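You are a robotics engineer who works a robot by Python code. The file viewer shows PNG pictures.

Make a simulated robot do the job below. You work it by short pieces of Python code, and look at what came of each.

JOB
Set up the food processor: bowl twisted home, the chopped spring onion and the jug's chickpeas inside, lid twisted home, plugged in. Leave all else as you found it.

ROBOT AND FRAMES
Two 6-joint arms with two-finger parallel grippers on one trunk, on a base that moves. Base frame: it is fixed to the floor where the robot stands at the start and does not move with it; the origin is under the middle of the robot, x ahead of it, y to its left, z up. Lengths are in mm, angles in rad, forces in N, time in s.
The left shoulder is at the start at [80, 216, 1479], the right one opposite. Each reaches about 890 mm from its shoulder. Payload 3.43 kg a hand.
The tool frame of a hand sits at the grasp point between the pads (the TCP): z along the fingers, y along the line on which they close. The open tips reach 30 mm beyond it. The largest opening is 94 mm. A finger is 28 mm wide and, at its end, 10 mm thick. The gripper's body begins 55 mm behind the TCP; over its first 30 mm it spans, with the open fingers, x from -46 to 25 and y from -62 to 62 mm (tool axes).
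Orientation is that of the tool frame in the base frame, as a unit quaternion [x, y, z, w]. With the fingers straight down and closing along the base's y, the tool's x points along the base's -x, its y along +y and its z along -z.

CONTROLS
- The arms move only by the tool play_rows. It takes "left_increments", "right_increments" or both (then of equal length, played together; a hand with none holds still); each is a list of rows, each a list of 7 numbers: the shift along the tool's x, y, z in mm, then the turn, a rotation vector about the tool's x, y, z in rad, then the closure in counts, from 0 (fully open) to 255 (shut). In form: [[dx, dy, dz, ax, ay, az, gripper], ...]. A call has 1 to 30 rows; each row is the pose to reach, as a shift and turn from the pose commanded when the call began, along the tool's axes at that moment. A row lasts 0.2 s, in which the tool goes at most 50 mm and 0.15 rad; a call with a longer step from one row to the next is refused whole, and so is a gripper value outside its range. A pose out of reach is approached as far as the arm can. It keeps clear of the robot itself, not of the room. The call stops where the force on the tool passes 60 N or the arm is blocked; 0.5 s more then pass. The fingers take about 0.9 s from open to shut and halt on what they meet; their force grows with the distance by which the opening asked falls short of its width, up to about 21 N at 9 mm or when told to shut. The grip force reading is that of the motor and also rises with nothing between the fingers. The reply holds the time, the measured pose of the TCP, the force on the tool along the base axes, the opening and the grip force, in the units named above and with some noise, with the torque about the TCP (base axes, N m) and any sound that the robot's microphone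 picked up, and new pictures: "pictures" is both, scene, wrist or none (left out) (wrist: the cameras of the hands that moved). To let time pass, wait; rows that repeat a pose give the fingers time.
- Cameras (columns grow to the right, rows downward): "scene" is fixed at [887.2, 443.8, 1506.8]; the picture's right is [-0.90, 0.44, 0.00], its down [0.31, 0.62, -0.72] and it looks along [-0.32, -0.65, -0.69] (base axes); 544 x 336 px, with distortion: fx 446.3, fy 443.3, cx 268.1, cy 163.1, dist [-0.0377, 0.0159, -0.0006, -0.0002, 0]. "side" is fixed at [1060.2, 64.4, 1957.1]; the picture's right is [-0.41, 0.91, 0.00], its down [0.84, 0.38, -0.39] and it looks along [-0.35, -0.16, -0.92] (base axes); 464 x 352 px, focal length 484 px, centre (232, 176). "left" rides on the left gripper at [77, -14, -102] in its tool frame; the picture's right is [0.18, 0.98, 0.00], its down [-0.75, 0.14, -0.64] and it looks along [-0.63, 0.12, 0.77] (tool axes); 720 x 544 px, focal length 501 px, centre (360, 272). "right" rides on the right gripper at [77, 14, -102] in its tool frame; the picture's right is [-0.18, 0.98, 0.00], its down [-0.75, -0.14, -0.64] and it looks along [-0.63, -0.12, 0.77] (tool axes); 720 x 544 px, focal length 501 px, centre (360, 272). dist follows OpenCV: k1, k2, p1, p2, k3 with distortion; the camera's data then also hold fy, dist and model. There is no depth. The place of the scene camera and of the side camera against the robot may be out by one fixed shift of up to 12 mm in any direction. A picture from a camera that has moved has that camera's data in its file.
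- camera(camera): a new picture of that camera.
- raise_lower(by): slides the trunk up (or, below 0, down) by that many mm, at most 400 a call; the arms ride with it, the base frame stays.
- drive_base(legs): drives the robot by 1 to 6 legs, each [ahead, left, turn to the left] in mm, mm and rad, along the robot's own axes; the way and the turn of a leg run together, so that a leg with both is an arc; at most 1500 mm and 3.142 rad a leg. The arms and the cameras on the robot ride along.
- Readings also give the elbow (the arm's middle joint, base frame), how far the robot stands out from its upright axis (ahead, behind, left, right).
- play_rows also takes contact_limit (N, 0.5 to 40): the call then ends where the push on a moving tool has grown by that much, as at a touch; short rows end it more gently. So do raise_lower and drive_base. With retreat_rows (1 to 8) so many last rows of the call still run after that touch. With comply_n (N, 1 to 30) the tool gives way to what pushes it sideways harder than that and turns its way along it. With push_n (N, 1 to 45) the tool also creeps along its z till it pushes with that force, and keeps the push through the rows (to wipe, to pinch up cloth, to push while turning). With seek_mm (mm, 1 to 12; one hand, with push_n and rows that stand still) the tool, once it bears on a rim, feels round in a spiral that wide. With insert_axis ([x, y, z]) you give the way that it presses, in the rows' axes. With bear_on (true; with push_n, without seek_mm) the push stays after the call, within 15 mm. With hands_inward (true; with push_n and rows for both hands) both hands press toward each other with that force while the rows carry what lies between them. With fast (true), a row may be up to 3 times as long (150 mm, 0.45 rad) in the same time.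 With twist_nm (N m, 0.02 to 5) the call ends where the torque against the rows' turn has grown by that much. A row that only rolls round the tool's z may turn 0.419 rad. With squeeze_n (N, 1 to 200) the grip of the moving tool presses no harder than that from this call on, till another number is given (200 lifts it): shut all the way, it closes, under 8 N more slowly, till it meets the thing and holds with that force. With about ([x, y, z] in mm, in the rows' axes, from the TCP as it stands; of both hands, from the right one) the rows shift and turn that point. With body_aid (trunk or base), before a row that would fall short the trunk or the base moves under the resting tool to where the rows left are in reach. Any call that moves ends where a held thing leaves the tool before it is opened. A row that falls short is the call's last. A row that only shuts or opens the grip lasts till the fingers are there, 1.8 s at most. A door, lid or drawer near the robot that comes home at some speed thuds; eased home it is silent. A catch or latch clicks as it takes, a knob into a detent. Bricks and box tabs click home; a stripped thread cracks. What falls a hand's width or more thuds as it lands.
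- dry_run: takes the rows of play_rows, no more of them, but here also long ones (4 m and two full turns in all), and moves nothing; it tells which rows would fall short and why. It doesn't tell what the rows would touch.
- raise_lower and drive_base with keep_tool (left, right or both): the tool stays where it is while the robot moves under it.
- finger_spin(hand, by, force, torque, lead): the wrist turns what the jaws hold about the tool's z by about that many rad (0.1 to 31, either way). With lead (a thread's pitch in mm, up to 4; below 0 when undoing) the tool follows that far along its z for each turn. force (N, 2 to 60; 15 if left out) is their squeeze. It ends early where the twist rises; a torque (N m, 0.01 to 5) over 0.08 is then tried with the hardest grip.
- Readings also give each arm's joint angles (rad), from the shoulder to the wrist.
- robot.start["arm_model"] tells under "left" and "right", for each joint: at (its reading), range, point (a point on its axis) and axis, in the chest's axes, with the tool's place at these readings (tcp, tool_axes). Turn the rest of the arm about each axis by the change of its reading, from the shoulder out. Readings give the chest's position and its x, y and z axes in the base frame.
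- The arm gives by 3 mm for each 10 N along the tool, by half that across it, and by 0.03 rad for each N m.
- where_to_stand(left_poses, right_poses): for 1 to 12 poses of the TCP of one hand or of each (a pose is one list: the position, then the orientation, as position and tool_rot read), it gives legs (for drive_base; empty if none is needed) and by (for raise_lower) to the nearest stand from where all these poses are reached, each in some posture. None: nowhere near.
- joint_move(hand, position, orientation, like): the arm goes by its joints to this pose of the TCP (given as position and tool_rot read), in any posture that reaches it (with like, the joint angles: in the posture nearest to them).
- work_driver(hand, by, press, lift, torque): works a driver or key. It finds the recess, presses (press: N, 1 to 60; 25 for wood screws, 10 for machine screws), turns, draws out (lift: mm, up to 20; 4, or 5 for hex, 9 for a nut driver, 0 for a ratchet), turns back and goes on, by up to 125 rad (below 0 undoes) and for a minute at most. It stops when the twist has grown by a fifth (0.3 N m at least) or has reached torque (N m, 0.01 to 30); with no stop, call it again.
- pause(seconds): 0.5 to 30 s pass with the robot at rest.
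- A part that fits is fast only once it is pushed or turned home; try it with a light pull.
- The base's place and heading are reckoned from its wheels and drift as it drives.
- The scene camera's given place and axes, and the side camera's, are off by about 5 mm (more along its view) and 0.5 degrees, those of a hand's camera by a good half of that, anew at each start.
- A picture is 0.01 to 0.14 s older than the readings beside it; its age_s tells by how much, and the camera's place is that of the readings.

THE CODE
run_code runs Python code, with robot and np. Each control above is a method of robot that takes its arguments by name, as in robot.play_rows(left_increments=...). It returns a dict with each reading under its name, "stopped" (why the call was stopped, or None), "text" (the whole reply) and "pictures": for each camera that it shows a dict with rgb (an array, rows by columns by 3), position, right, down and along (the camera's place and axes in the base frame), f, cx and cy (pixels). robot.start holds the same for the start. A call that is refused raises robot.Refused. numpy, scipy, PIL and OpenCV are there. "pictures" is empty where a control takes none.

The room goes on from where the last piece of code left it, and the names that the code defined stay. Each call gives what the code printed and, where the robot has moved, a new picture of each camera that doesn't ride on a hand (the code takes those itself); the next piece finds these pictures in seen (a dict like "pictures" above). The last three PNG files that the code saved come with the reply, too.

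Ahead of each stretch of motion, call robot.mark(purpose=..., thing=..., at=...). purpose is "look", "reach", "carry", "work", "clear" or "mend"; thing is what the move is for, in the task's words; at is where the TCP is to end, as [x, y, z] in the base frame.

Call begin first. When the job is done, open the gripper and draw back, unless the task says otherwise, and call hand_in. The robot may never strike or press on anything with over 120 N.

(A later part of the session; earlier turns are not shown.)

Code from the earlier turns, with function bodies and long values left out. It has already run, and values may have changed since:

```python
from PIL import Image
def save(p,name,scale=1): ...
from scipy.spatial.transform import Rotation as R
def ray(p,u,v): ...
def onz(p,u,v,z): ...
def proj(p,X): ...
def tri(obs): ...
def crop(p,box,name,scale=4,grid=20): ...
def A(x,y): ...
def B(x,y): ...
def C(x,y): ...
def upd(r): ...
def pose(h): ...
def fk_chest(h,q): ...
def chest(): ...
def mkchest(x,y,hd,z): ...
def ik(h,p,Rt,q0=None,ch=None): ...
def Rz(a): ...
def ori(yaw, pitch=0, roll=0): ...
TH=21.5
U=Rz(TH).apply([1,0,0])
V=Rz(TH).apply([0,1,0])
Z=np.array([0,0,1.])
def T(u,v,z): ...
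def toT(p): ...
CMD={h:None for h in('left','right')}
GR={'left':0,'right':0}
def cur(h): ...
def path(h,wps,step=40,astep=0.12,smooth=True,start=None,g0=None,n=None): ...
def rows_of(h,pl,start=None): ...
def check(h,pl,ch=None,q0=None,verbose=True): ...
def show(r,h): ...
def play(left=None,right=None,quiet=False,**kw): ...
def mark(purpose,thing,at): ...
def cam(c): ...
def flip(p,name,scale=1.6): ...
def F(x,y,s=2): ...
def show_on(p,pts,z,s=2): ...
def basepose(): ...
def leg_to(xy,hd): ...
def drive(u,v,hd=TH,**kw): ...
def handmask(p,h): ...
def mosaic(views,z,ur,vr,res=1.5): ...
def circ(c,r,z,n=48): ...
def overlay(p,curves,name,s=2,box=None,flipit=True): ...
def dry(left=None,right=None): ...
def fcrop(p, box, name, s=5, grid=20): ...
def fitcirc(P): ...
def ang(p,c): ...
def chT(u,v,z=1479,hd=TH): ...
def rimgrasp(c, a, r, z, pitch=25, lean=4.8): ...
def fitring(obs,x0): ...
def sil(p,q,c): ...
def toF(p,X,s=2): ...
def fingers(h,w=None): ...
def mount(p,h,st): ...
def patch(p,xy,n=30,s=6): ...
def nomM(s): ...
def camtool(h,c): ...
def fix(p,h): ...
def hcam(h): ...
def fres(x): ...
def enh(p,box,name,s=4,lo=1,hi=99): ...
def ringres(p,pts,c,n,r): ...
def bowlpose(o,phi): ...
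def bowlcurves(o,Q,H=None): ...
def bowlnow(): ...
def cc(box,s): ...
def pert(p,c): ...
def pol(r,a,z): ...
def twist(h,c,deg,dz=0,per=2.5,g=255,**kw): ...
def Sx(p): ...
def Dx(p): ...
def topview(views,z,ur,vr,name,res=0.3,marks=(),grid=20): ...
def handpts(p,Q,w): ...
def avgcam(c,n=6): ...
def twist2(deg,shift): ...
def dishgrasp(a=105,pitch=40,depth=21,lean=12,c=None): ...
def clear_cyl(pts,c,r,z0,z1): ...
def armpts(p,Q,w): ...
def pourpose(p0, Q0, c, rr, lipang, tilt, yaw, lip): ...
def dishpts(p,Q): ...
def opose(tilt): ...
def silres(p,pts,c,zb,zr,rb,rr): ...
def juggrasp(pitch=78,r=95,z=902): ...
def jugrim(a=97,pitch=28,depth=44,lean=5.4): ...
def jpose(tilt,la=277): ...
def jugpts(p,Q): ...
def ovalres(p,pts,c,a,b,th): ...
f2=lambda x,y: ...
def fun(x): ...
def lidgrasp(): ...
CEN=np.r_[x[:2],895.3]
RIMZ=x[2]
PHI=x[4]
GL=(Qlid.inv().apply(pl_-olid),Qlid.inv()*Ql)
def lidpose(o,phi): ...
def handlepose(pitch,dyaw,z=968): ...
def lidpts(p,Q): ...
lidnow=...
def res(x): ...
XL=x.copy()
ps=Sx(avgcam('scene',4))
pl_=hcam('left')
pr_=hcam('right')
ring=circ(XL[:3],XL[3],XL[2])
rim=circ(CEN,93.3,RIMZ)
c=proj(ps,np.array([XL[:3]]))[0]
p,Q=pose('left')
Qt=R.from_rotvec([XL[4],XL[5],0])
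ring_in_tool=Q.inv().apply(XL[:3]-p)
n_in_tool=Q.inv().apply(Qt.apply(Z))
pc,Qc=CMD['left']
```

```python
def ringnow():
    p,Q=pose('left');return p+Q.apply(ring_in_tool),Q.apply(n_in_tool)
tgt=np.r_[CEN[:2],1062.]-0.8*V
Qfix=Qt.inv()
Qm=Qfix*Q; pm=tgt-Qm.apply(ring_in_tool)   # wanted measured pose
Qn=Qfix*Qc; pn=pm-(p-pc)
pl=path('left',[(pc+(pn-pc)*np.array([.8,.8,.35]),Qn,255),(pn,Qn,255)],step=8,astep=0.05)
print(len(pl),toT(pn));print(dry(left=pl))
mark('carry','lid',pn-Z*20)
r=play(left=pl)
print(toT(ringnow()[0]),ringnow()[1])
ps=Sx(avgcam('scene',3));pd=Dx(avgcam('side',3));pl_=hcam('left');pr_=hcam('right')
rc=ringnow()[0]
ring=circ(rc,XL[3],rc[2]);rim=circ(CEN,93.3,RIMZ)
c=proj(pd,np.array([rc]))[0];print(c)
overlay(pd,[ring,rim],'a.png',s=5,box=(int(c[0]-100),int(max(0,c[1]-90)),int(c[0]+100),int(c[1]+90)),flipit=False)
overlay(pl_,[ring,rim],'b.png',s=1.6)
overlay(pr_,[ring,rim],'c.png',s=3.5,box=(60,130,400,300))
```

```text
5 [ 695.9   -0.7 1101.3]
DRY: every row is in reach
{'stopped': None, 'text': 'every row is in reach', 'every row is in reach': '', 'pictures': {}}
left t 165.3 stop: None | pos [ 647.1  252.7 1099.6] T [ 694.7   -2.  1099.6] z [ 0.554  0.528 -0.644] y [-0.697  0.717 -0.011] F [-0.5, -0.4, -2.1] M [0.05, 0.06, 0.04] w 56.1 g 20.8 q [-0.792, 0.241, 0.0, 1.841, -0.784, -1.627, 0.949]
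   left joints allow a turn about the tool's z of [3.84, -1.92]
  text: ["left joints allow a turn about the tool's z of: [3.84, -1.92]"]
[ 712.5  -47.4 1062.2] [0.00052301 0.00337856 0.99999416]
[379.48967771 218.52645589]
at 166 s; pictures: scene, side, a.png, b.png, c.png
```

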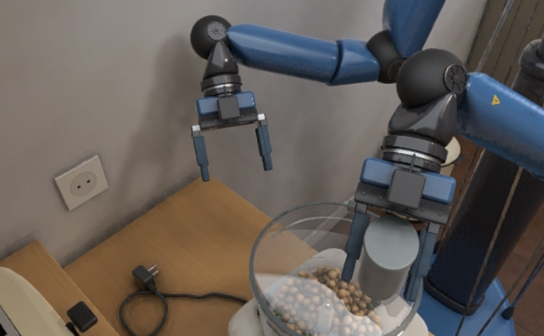

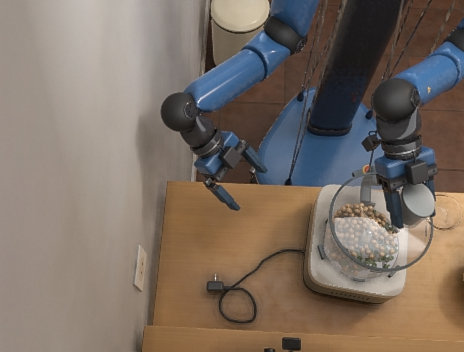

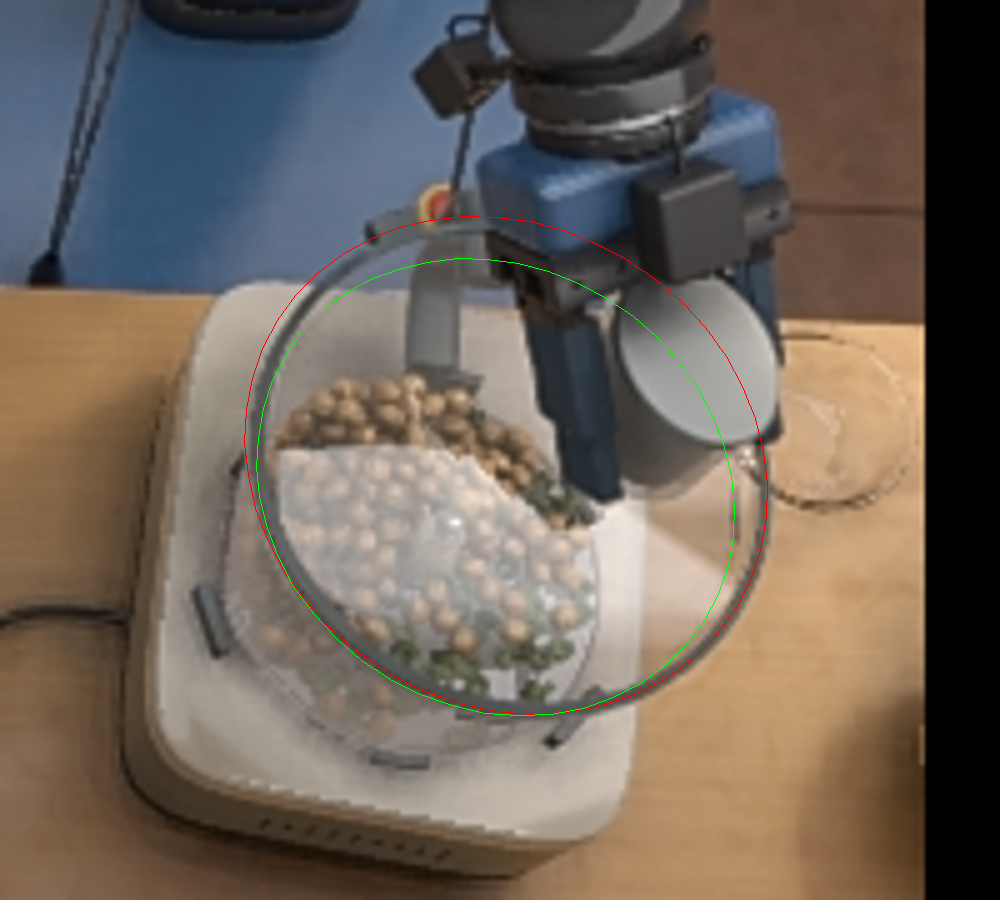

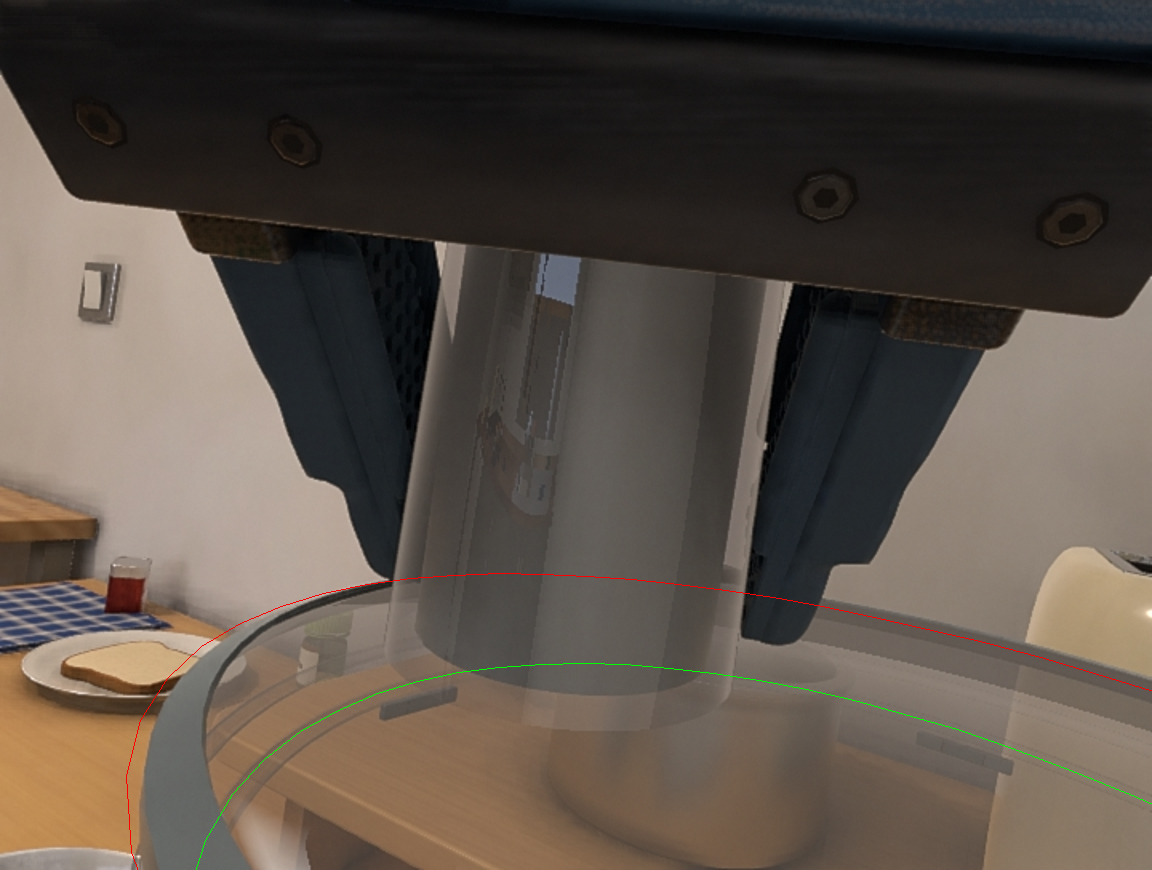

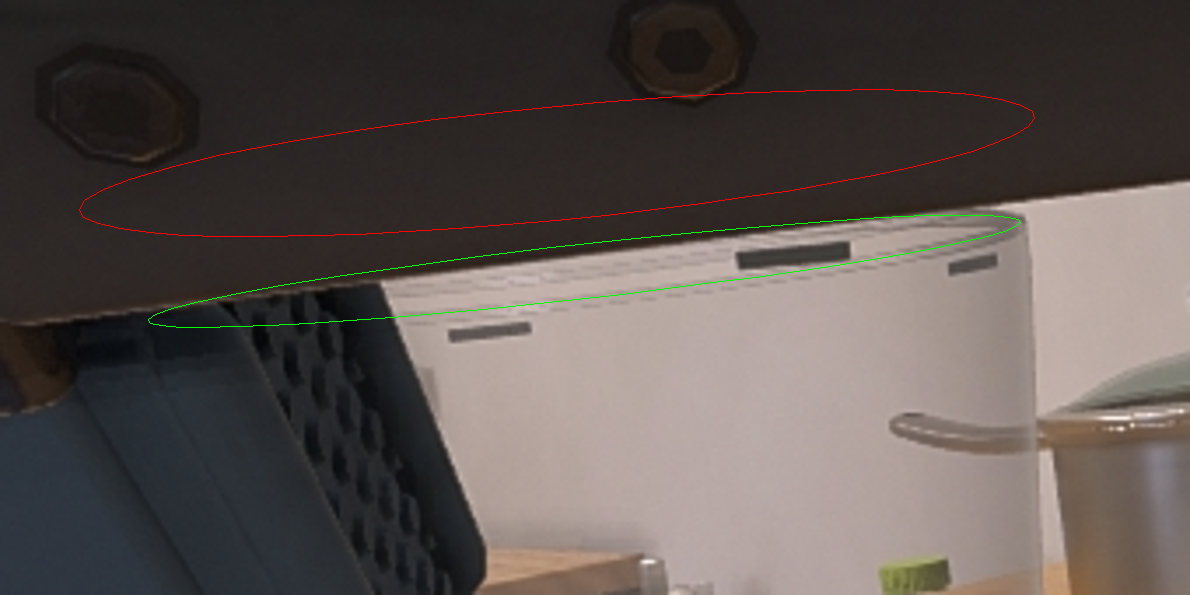

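```python
def hav(h,n=3):
    ps_=[hcam(h) for i in range(n)];p=dict(ps_[0]);p['rgb']=np.mean([q['rgb'] for q in ps_],0).astype(np.uint8);return p
m1=enh(pl_,(80,340,360,544),'a.png',4)
m2=enh(pl_,(440,360,720,544),'b.png',4)
```

```text
at 166 s; pictures: a.png, b.png
```

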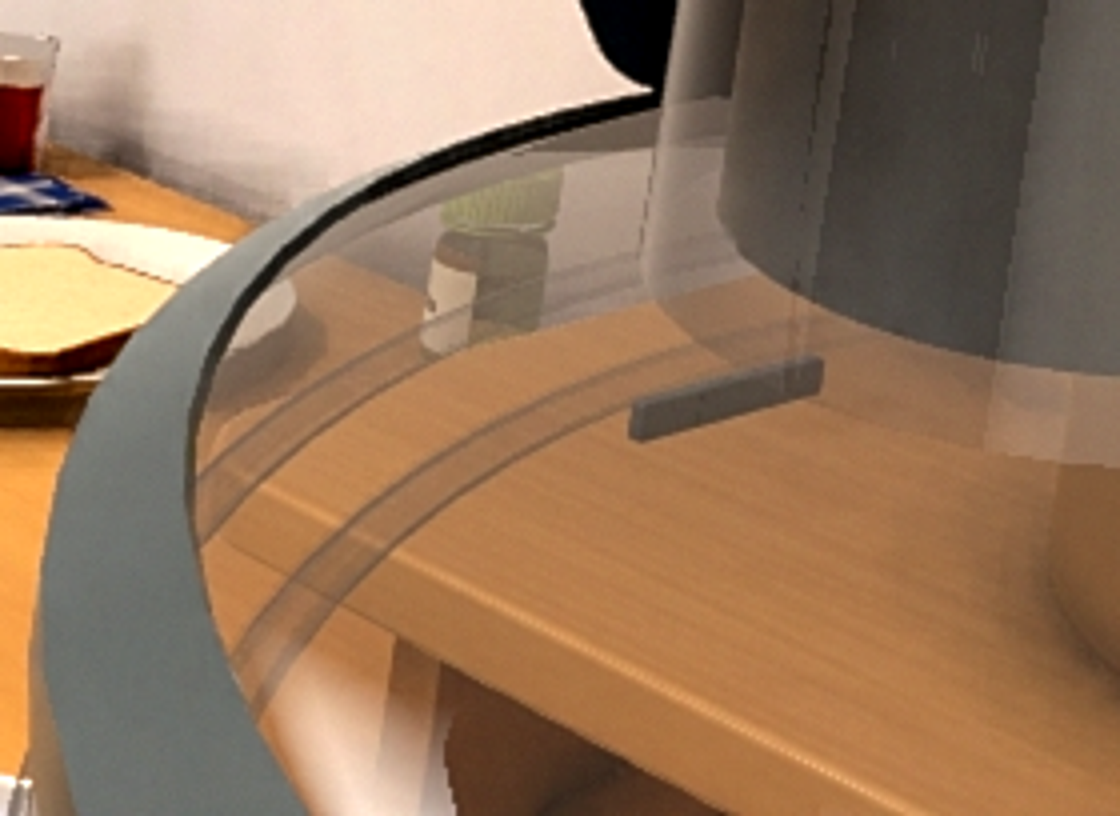

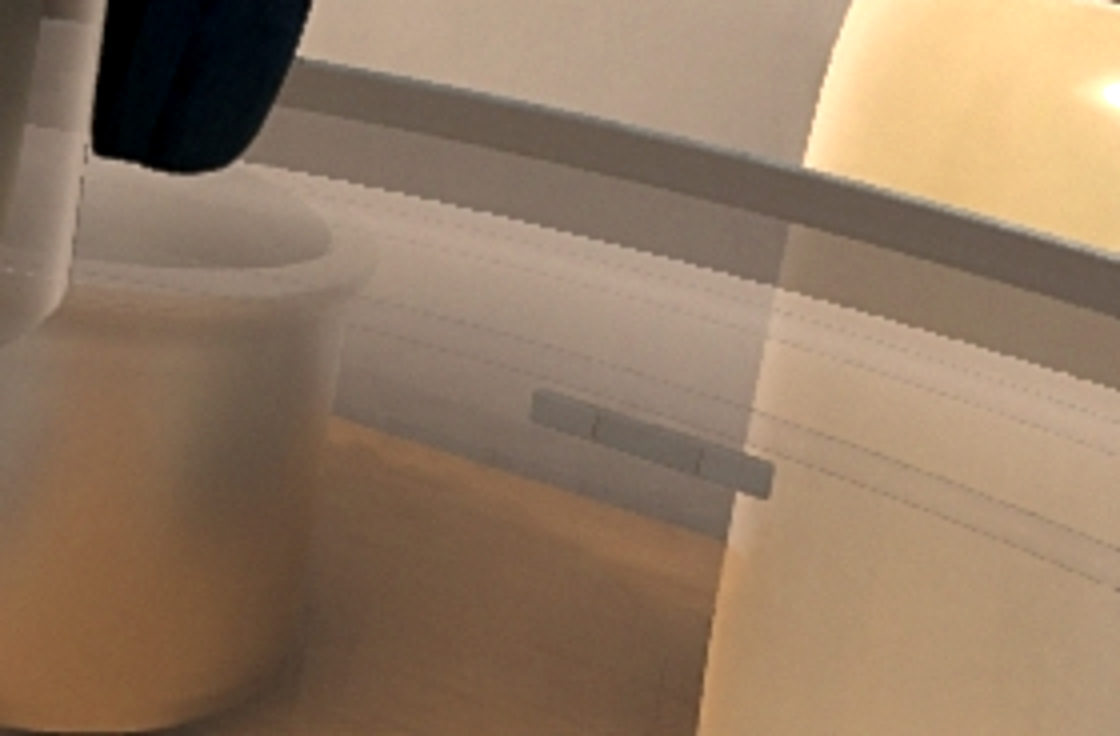

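```python
from scipy.optimize import least_squares
sk_u=[m1(*q) for q in[(200,478),(300,388),(420,322),(540,278)]]+[m2(*q) for q in[(400,210),(600,262),(800,312),(1000,378),(1110,420)]]
sk_l=[m1(*q) for q in[(205,545),(310,432),(420,365),(540,322)]]+[m2(*q) for q in[(400,235),(600,287),(800,345),(1000,410),(1110,450)]]
rm_u=[m1(*q) for q in[(235,660),(320,550),(420,468),(540,398),(680,343)]]+[m2(*q) for q in[(400,300),(600,358),(800,422),(1000,500),(1110,545)]]
rm_l=[m1(*q) for q in[(258,720),(340,603),(440,510),(540,445),(625,405)]]+[m2(*q) for q in[(400,333),(600,392),(800,462),(1000,542),(1110,588)]]
for nm,pts,rs in(('sk_u',sk_u,(96,98,100)),('sk_l',sk_l,(96,98,100)),('rm_u',rm_u,(91,93.3)),('rm_l',rm_l,(91,93.3))):
    for rr in rs:
        s=least_squares(lambda x:ringres(pl_,pts,x,Z,rr),np.r_[CEN[:2],1043])
        print(nm,rr,toT(s.x),np.std(s.fun).round(2))
print(toT(pl_['position']))
```

```text
sk_u 96 [ 707.   -51.7 1052.5] 0.52
sk_u 98 [ 709.6  -51.5 1051.5] 0.52
sk_u 100 [ 712.2  -51.3 1050.4] 0.52
sk_l 96 [ 708.9  -51.6 1049.4] 0.81
sk_l 98 [ 711.6  -51.4 1048.3] 0.81
sk_l 100 [ 714.2  -51.2 1047.2] 0.81
rm_u 91 [ 711.2  -47.  1043.2] 0.3
rm_u 93.3 [ 714.5  -46.6 1041.8] 0.3
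rm_l 91 [ 714.6  -45.9 1039. ] 0.27
rm_l 93.3 [ 718.   -45.5 1037.4] 0.27
[ 581.8  -62.3 1101.3]
at 166 s; pictures: none, as the robot has not moved
```

```python
p,Q=pose('left');pc,Qc=CMD['left']
goal=p+3.0*U+3.6*V
c1=goal+0.3*U+0.3*V; c1[2]=pc[2]-2
c2=goal.copy(); c2[2]=pc[2]-28
pl=path('left',[(c1,Qc,255),(c2,Qc,255)],step=3.0,astep=0.05)
print(len(pl),toT(c1),toT(c2))
r=play(left=pl,contact_limit=6)
print(toT(ringnow()[0]),ringnow()[1])
pl_=hcam('left');pr_=hcam('right')
rc=ringnow()[0]
ring=circ(rc,XL[3],rc[2]);rim=circ(CEN,93.3,RIMZ)
overlay(pl_,[ring,rim],'b.png',s=1.6)
enh(pr_,(60,130,400,300),'c.png',3.5)
```

```text
12 [ 698.     1.9 1099.3] [ 697.7    1.6 1073.3]
left t 172.2 stop: stopped in row 9 (left hand): the force on the tool changed by as much as was asked; the commanded pose now lies on the row's line, as far along as the tool got | pos [ 649.8  256.5 1082.2] T [ 698.6    0.5 1082.2] z [ 0.557  0.526 -0.643] y [-0.695  0.719 -0.013] F [0.3, -0.4, -1.0] M [0.02, 0.01, -0.02] w 56.2 g 21.1 q [-0.785, 0.227, 0.0, 1.806, -0.78, -1.585, 0.981]
   left joints allow a turn about the tool's z of [3.84, -1.92]
   stopped in row 9 (left hand) the force on the tool changed by as much as was asked; the commanded pose now lies on the row's line, as far along as the tool got
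  text: ["left joints allow a turn about the tool's z of: [3.84, -1.92]"]
[ 716.4  -45.  1044.9] [-0.00152408  0.00358602  0.99999241]
at 172 s; pictures: scene, side, b.png, c.png
```

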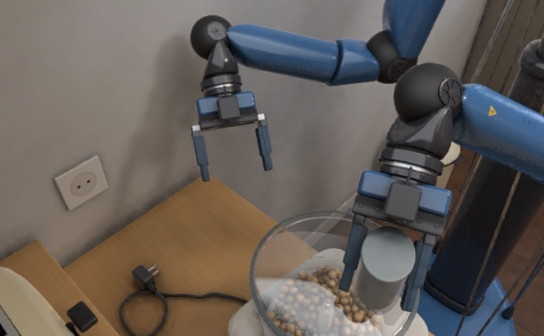

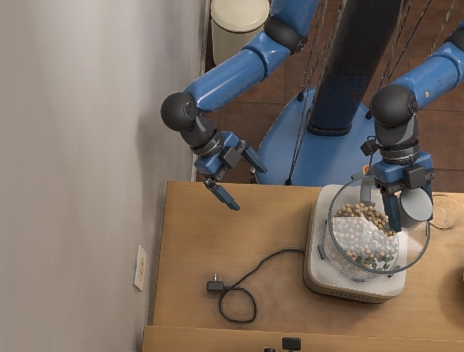

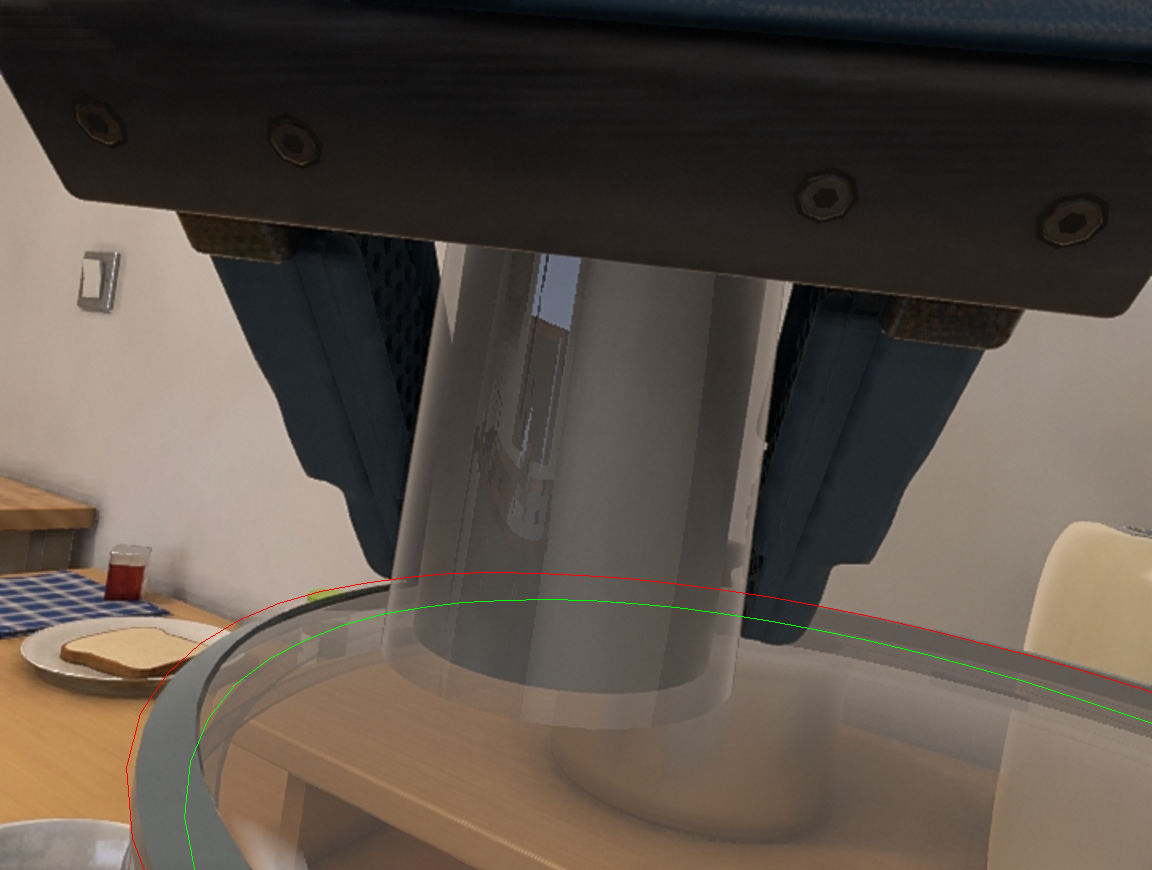

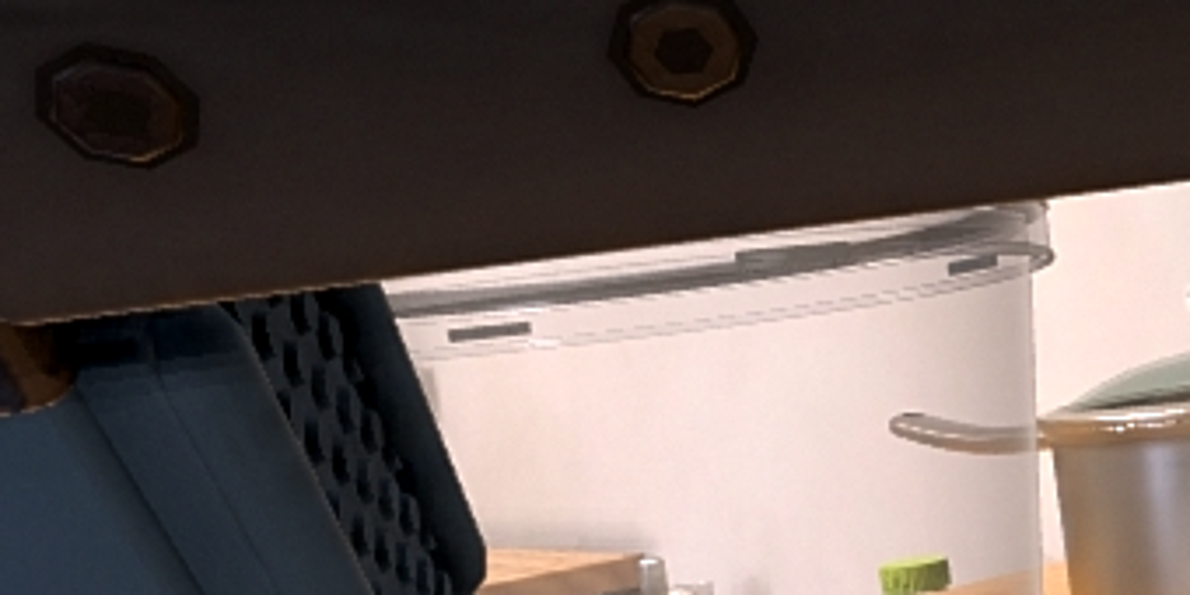

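```python
p,Q=pose('left');p_lid0,Q_lid0=p.copy(),Q
c3=np.r_[CEN[:2],p[2]]
pl=[(c3+Rz(-a).apply(p-c3),Rz(-a)*Q,255) for a in np.arange(4,37,4)]
d=dry(left=pl)
for w in pl[-1:]:
    print(toT(w[0]))
ps0=Sx(avgcam('scene',2));pd0=Dx(avgcam('side',2));pr0=hcam('right')
if 'every row' in d['text']:
    mark('work','lid',pl[-2][0])
    r=twist('left',CEN,-36,dz=-1.5,per=2.4,contact_limit=11)
    pr_=hcam('right');pl_=hcam('left')
    enh(pr_,(0,130,460,544),'c.png',2.2)
    flip(pl_,'b.png',1.5)
```

```text
DRY: every row is in reach
[ 728.7    1.4 1082.2]
left t 180.2 stop: None | pos [ 676.1  267.2 1082.7] T [ 727.     0.8 1082.7] z [ 0.759  0.106 -0.642] y [-0.143  0.99  -0.005] F [1.2, -3.7, -0.9] M [0.23, 0.04, 0.26] w 56.2 g 20.9 q [-0.559, 0.113, 0.0, 1.95, -0.257, -1.223, 0.304]
   left joints allow a turn about the tool's z of [3.316, -2.618]
  text: ["left joints allow a turn about the tool's z of: [3.316, -2.618]"]
turned [  0.4   0.2 -35.8] dz 0.5 axis torque 0.22
at 180 s; pictures: scene, side, c.png, b.png
```

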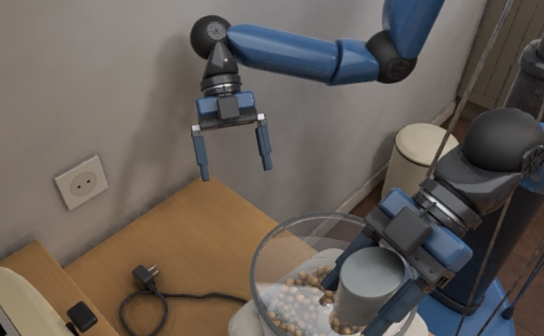

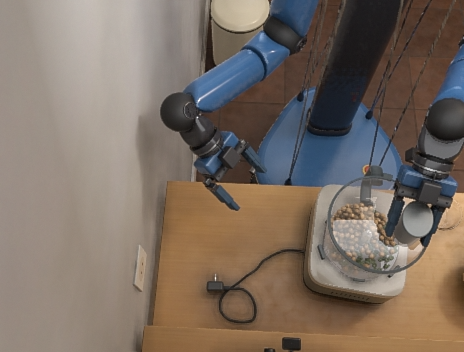

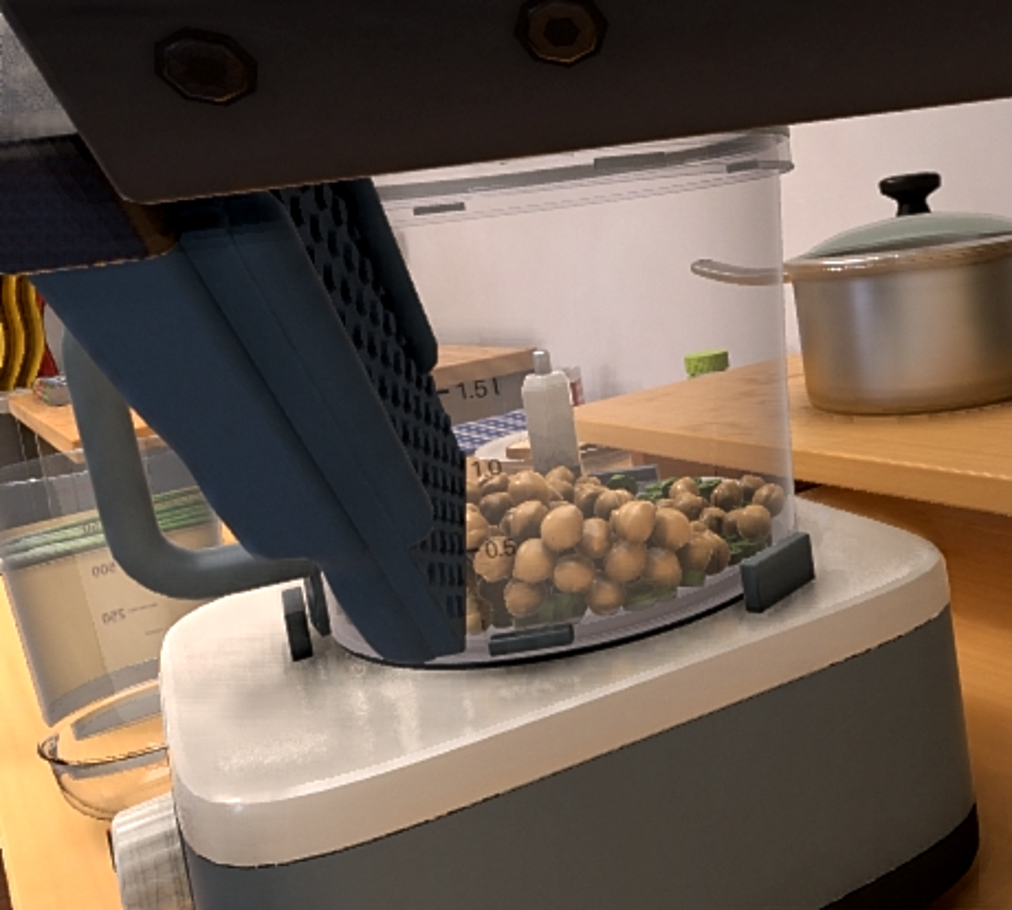

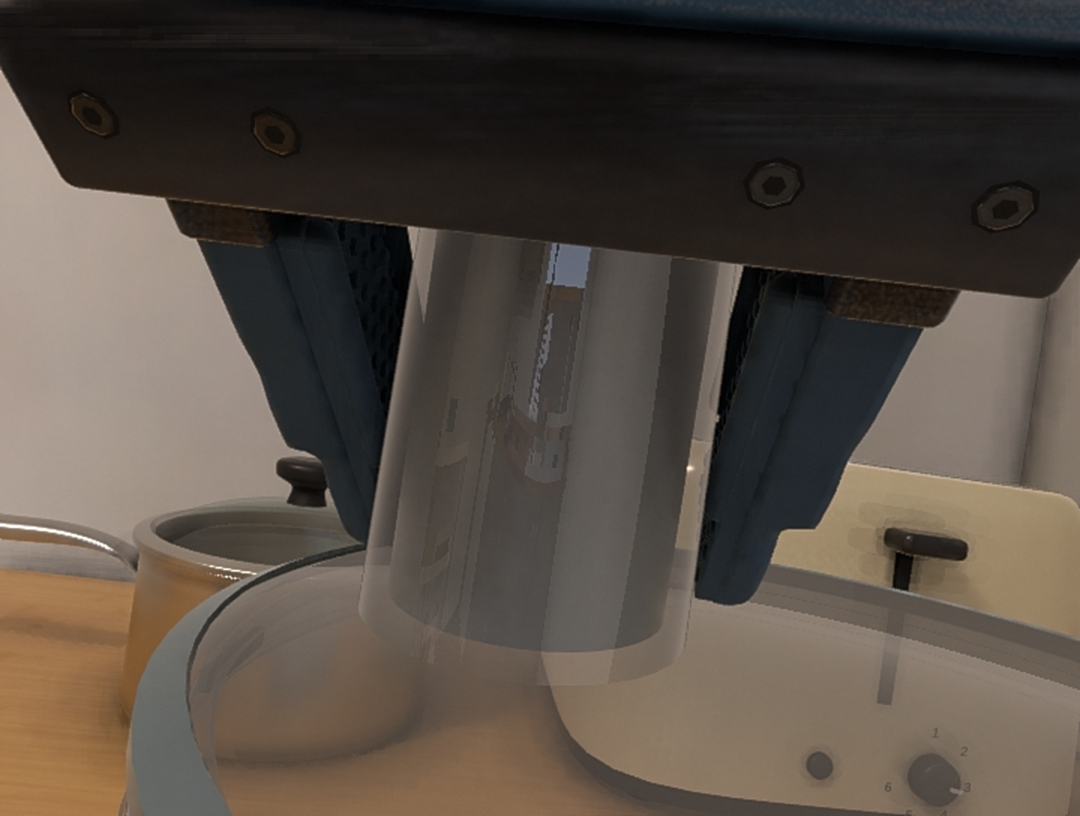

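```python
ps=Sx(avgcam('scene',3));pd=Dx(avgcam('side',3))
rc=ringnow()[0];print(toT(rc),r['text'])
def spoke(a,z,r0=95,r1=135): return [np.r_[CEN[:2],0]+Rz(TH).apply(pol(r0,a,z)),np.r_[CEN[:2],0]+Rz(TH).apply(pol(r1,a,z))]
ring=circ(rc,XL[3],rc[2])
c=proj(pd,np.array([rc]))[0]
box=(int(c[0]-65),int(c[1]-70),int(c[0]+65),int(c[1]+60))
overlay(pd,[ring,spoke(PHI,1040,108,130),spoke(201.8-35.8,1042,108,125)],'a.png',s=8,box=box,flipit=False)
overlay(pd0,[ring,spoke(PHI,1040,108,130),spoke(201.8,1042,108,125)],'b.png',s=8,box=box,flipit=False)
c=proj(ps,np.array([rc]))[0]
overlay(ps,[ring,spoke(PHI,1040,108,130),spoke(201.8-35.8,1042,108,125)],'c.png',s=5,box=(int(c[0]-100),int(c[1]-90),int(c[0]+130),336),flipit=False)
```

```text
[ 714.9  -46.2 1045. ] t: 180.2
left_position: [676.1, 267.2, 1082.7]
left_tool_rot: [-0.066, 0.904, 0.028, 0.422]
left_ft_force: [1.2, -3.7, -0.9]
left_ft_torque: [0.23, 0.04, 0.26]
left_width: 56.2
left_gripper_force: 20.9
left_joint angles: [-0.559, 0.113, 0.0, 1.95, -0.257, -1.223, 0.304]
left_elbow: [231.9, 301.3, 1095.3]
right_position: [692.9, -69.9, 999.0]
right_tool_rot: [-0.59, 0.71, 0.245, 0.295]
right_ft_force: [0.1, -0.1, -0.4]
right_ft_torque: [-0.03, 0.0, -0.02]
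right_width: 93.8
right_gripper_force: 0.0
right_joint angles: [0.719, 0.061, 0.0, 1.792, 0.824, -1.873, -1.471]
right_elbow: [368.7, -105.8, 1089.7]
left joints allow a turn about the tool's z of: [3.316, -2.618]
trunk travel left (down, up): [-783.0, 57.0]
robot x, y, heading: [157.0, 83.4, 0.382]
stands out: [591.0, 396.0, 349.0, 528.0]
chest position: [157.2, 81.6, 1450.6]
chest axes: [[0.9278, 0.3731, -0.0002], [-0.3731, 0.9278, 0.0008], [0.0005, -0.0007, 1.0]]
at 185 s; pictures: a.png, b.png, c.png
```

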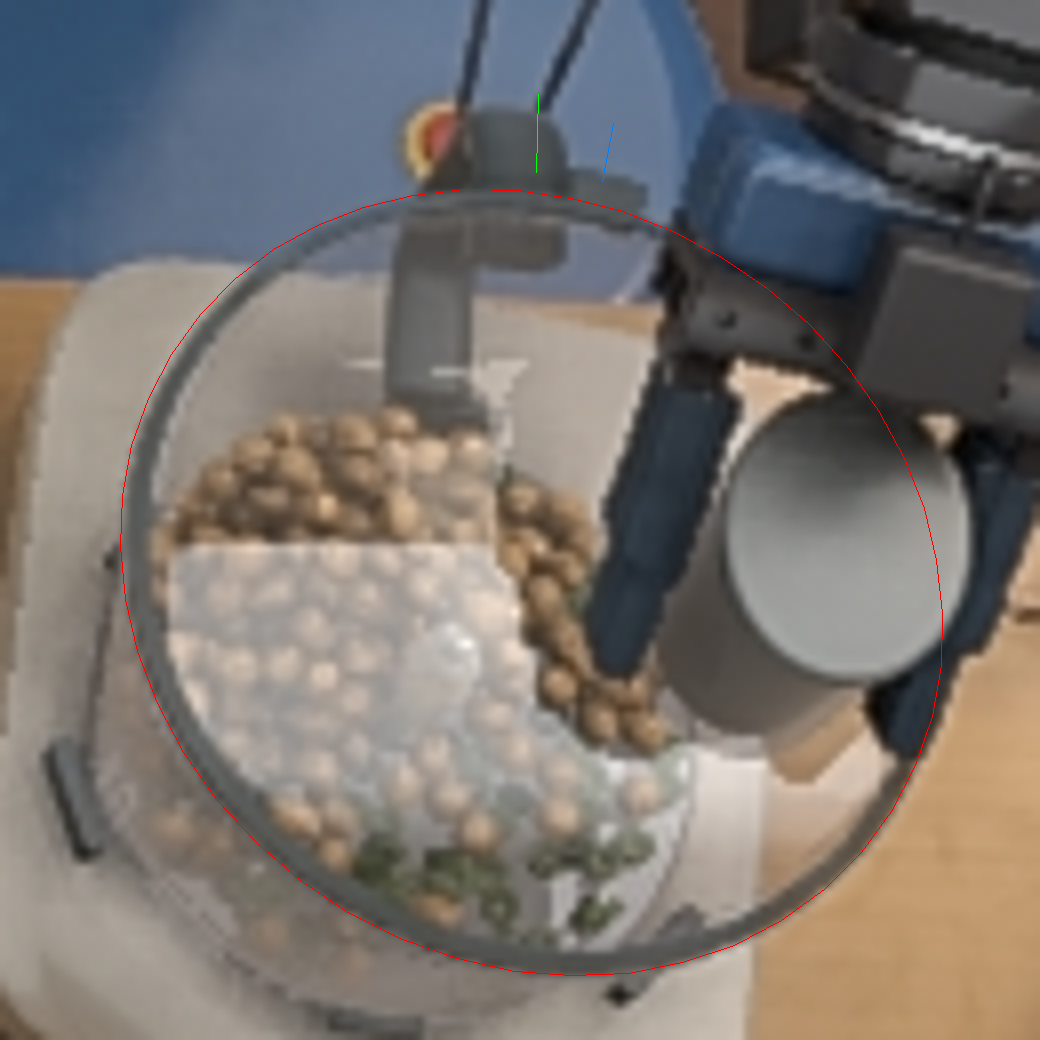

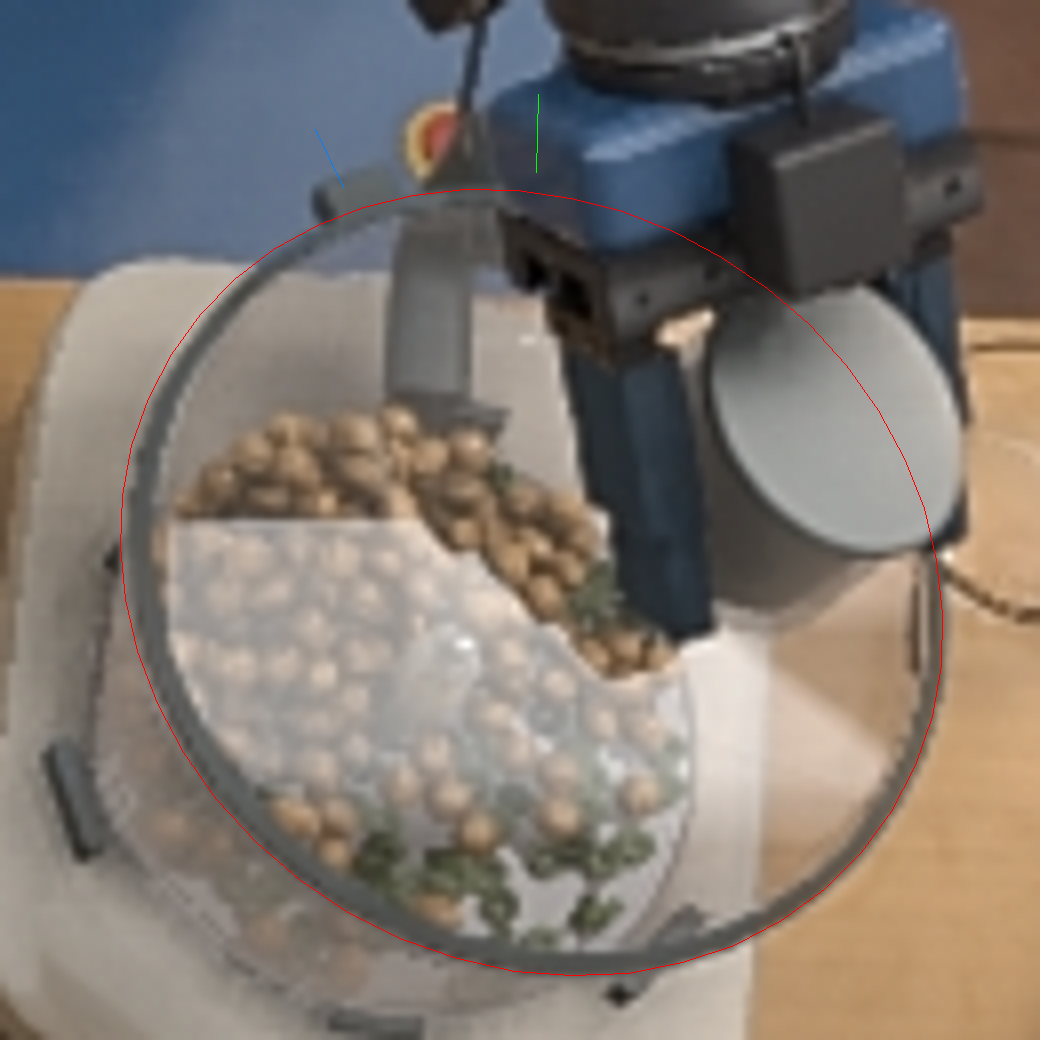

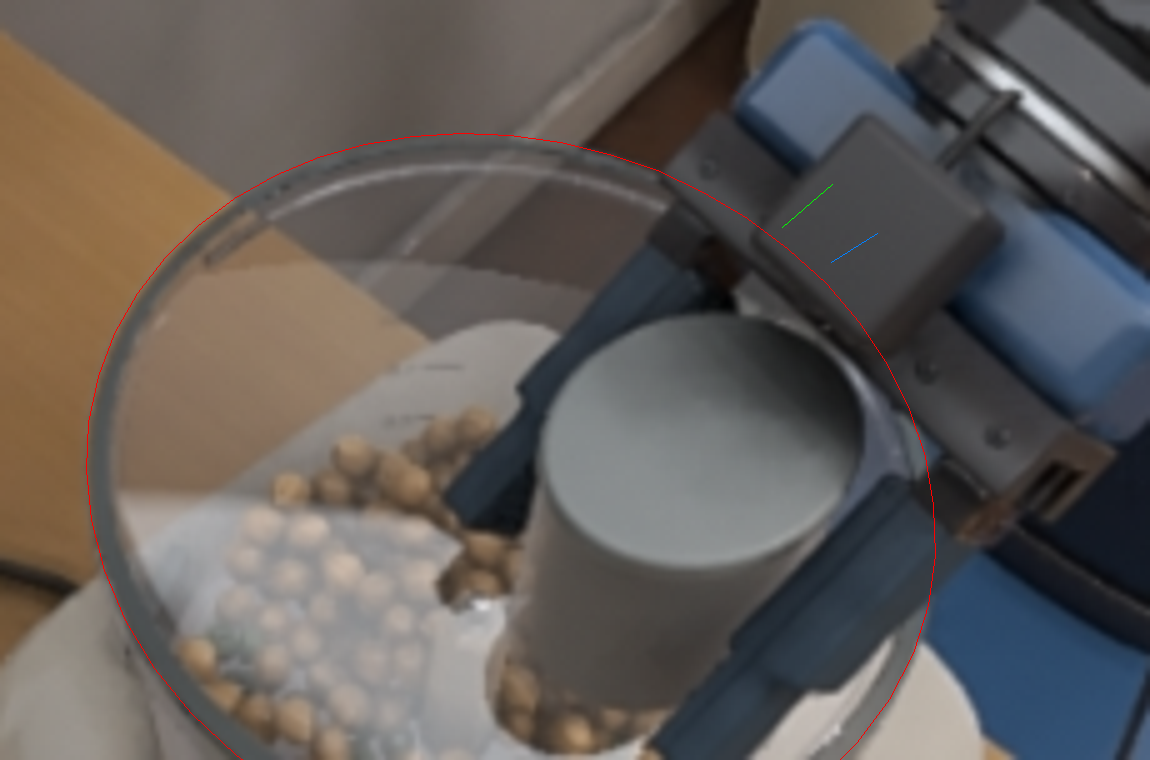

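```python
def hav(h,n=4):
    ps_=[hcam(h) for i in range(n)];p=dict(ps_[0]);p['rgb']=np.mean([q['rgb'] for q in ps_],0).round().astype(np.uint8);return p
pr_=hav('right');pl_=hav('left')
def enh2(p,box,name,sx,sy,lo,hi):
    a=np.array(Image.fromarray(p['rgb']).rotate(180).crop(box)).astype(float)
    a=np.clip((a-lo)/(hi-lo),0,1)*255
    im=Image.fromarray(a.astype(np.uint8));im=im.resize((int(im.width*sx),int(im.height*sy)),Image.BICUBIC);im.save(name)
    return lambda x,y:(720-(box[0]+x/sx)-0.5,544-(box[1]+y/sy)-0.5)
mr=enh2(pr_,(165,180,375,245),'a.png',6,10,80,200)
ml=enh(pl_,(60,340,280,544),'b.png',4.5)
ml2=enh(pl_,(440,360,720,544),'c.png',4)
print(toT(pr_['position']))
```

```text
[ 538.6 -412.6 1016.4]
at 189 s; pictures: a.png, b.png, c.png
```

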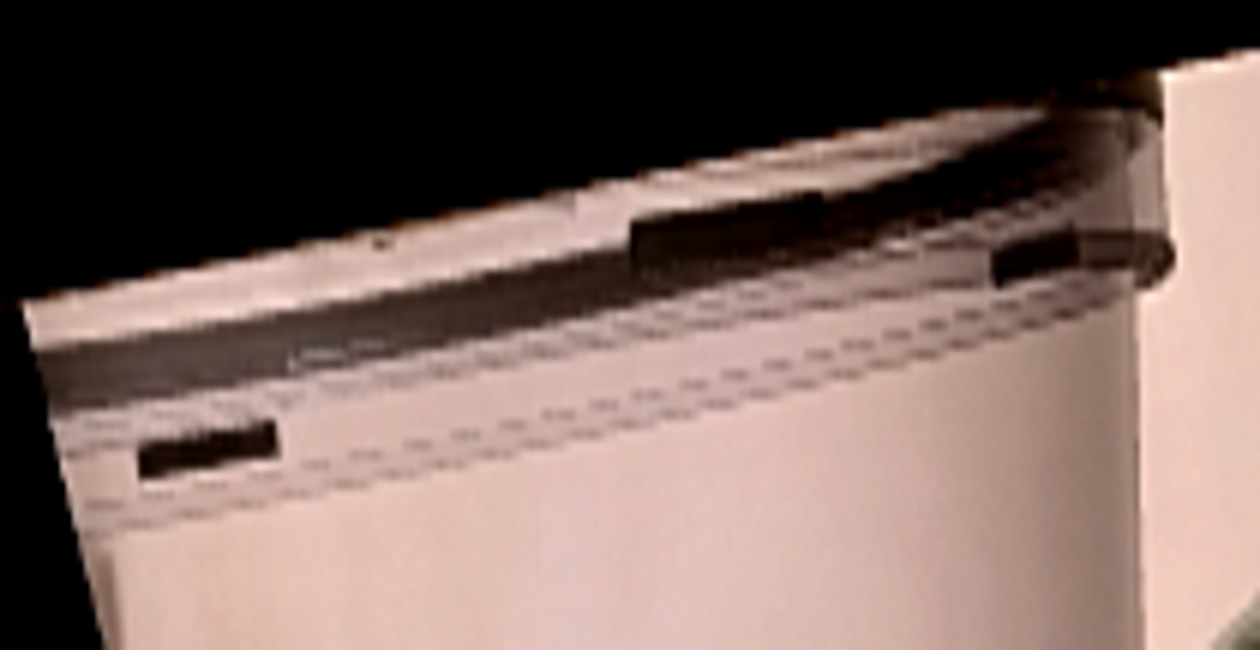

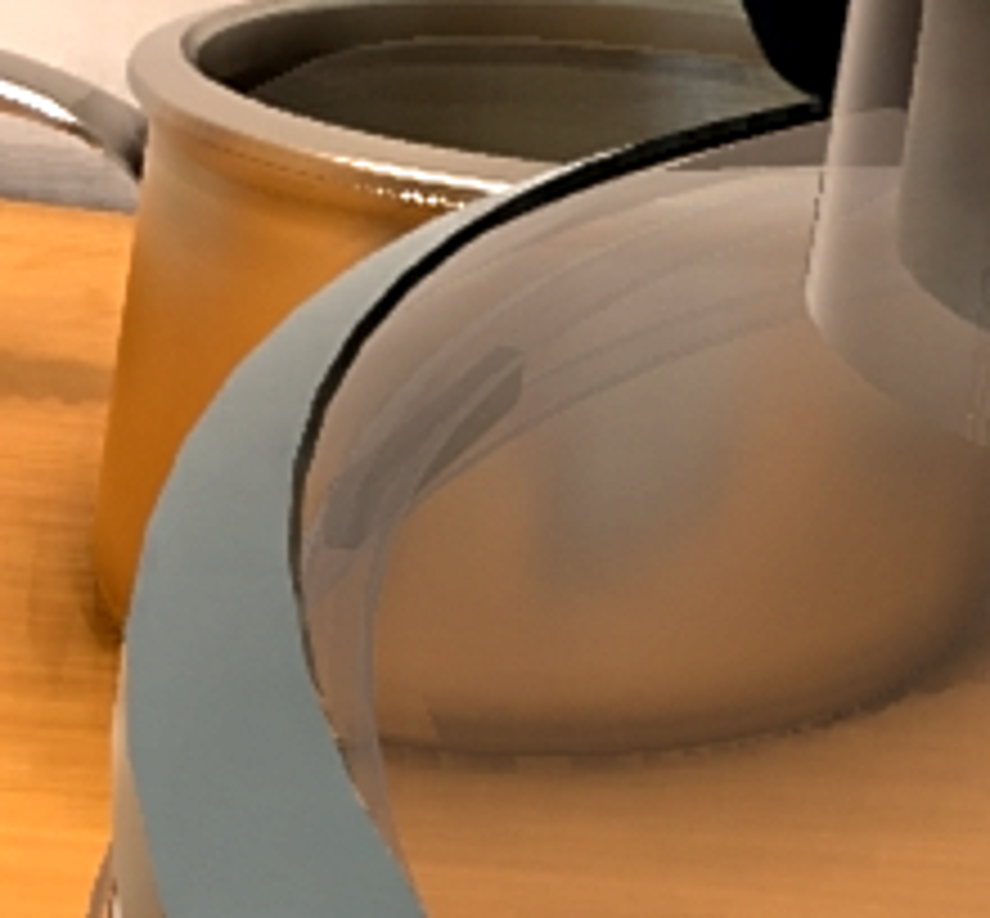

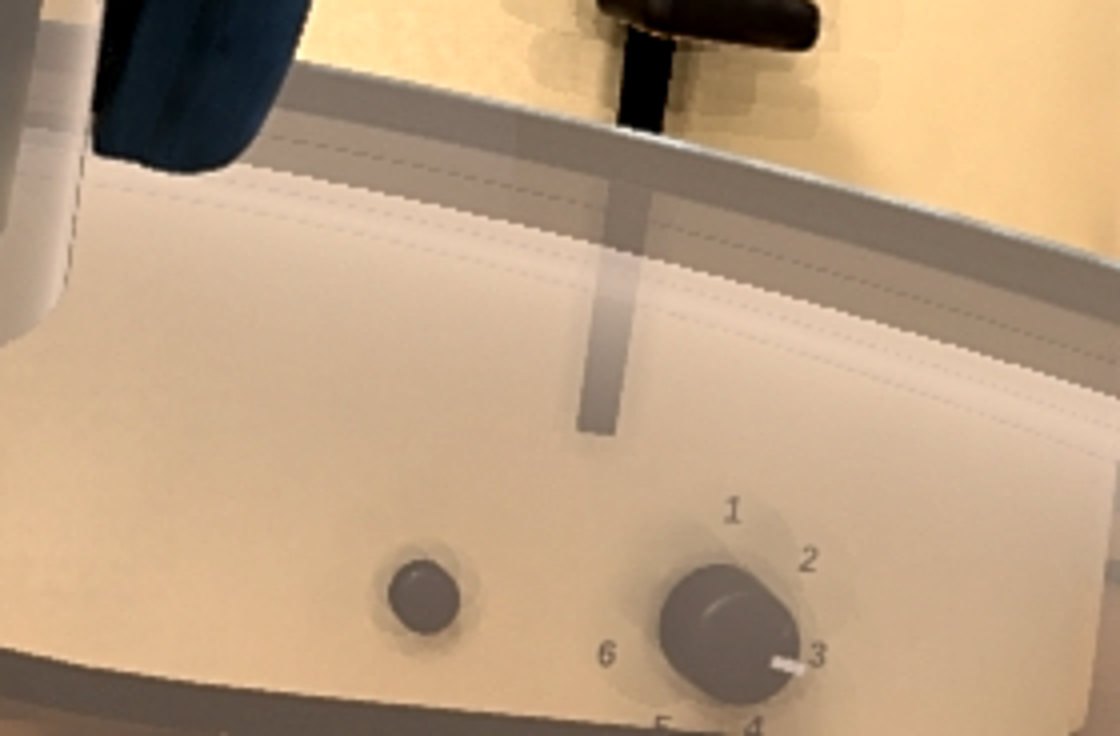

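```python
p,Q=pose('left')
mark('work','lid',p+Z*4)
rows=[list(map(float,np.r_[Q.inv().apply(Z*d),0,0,0]))+[255] for d in(1.5,3,4.5,6,6,6)]
r=upd(robot.play_rows(left_increments=rows,contact_limit=8));CMD['left']=None;show(r,'left')
print('dz',pose('left')[0]-p)
pr2=hav('right',2)
mr=enh2(pr2,(165,180,375,245),'a.png',6,10,80,200)
```

```text
left t 190.8 stop: stopped in row 5 (left hand): the force on the tool changed by as much as was asked; the commanded pose now lies on the row's line, as far along as the tool got | pos [ 676.1  267.2 1082.7] T [ 727.     0.8 1082.7] z [ 0.756  0.106 -0.646] y [-0.143  0.99  -0.005] F [0.7, -1.5, -1.0] M [0.02, -0.03, 0.03] w 56.2 g 21.3 q [-0.559, 0.117, 0.0, 1.95, -0.251, -1.23, 0.3]
   left joints allow a turn about the tool's z of [3.316, -2.618]
   stopped in row 5 (left hand) the force on the tool changed by as much as was asked; the commanded pose now lies on the row's line, as far along as the tool got
  text: ["left joints allow a turn about the tool's z of: [3.316, -2.618]"]
dz [0. 0. 0.]
at 191 s; pictures: scene, side, a.png
```

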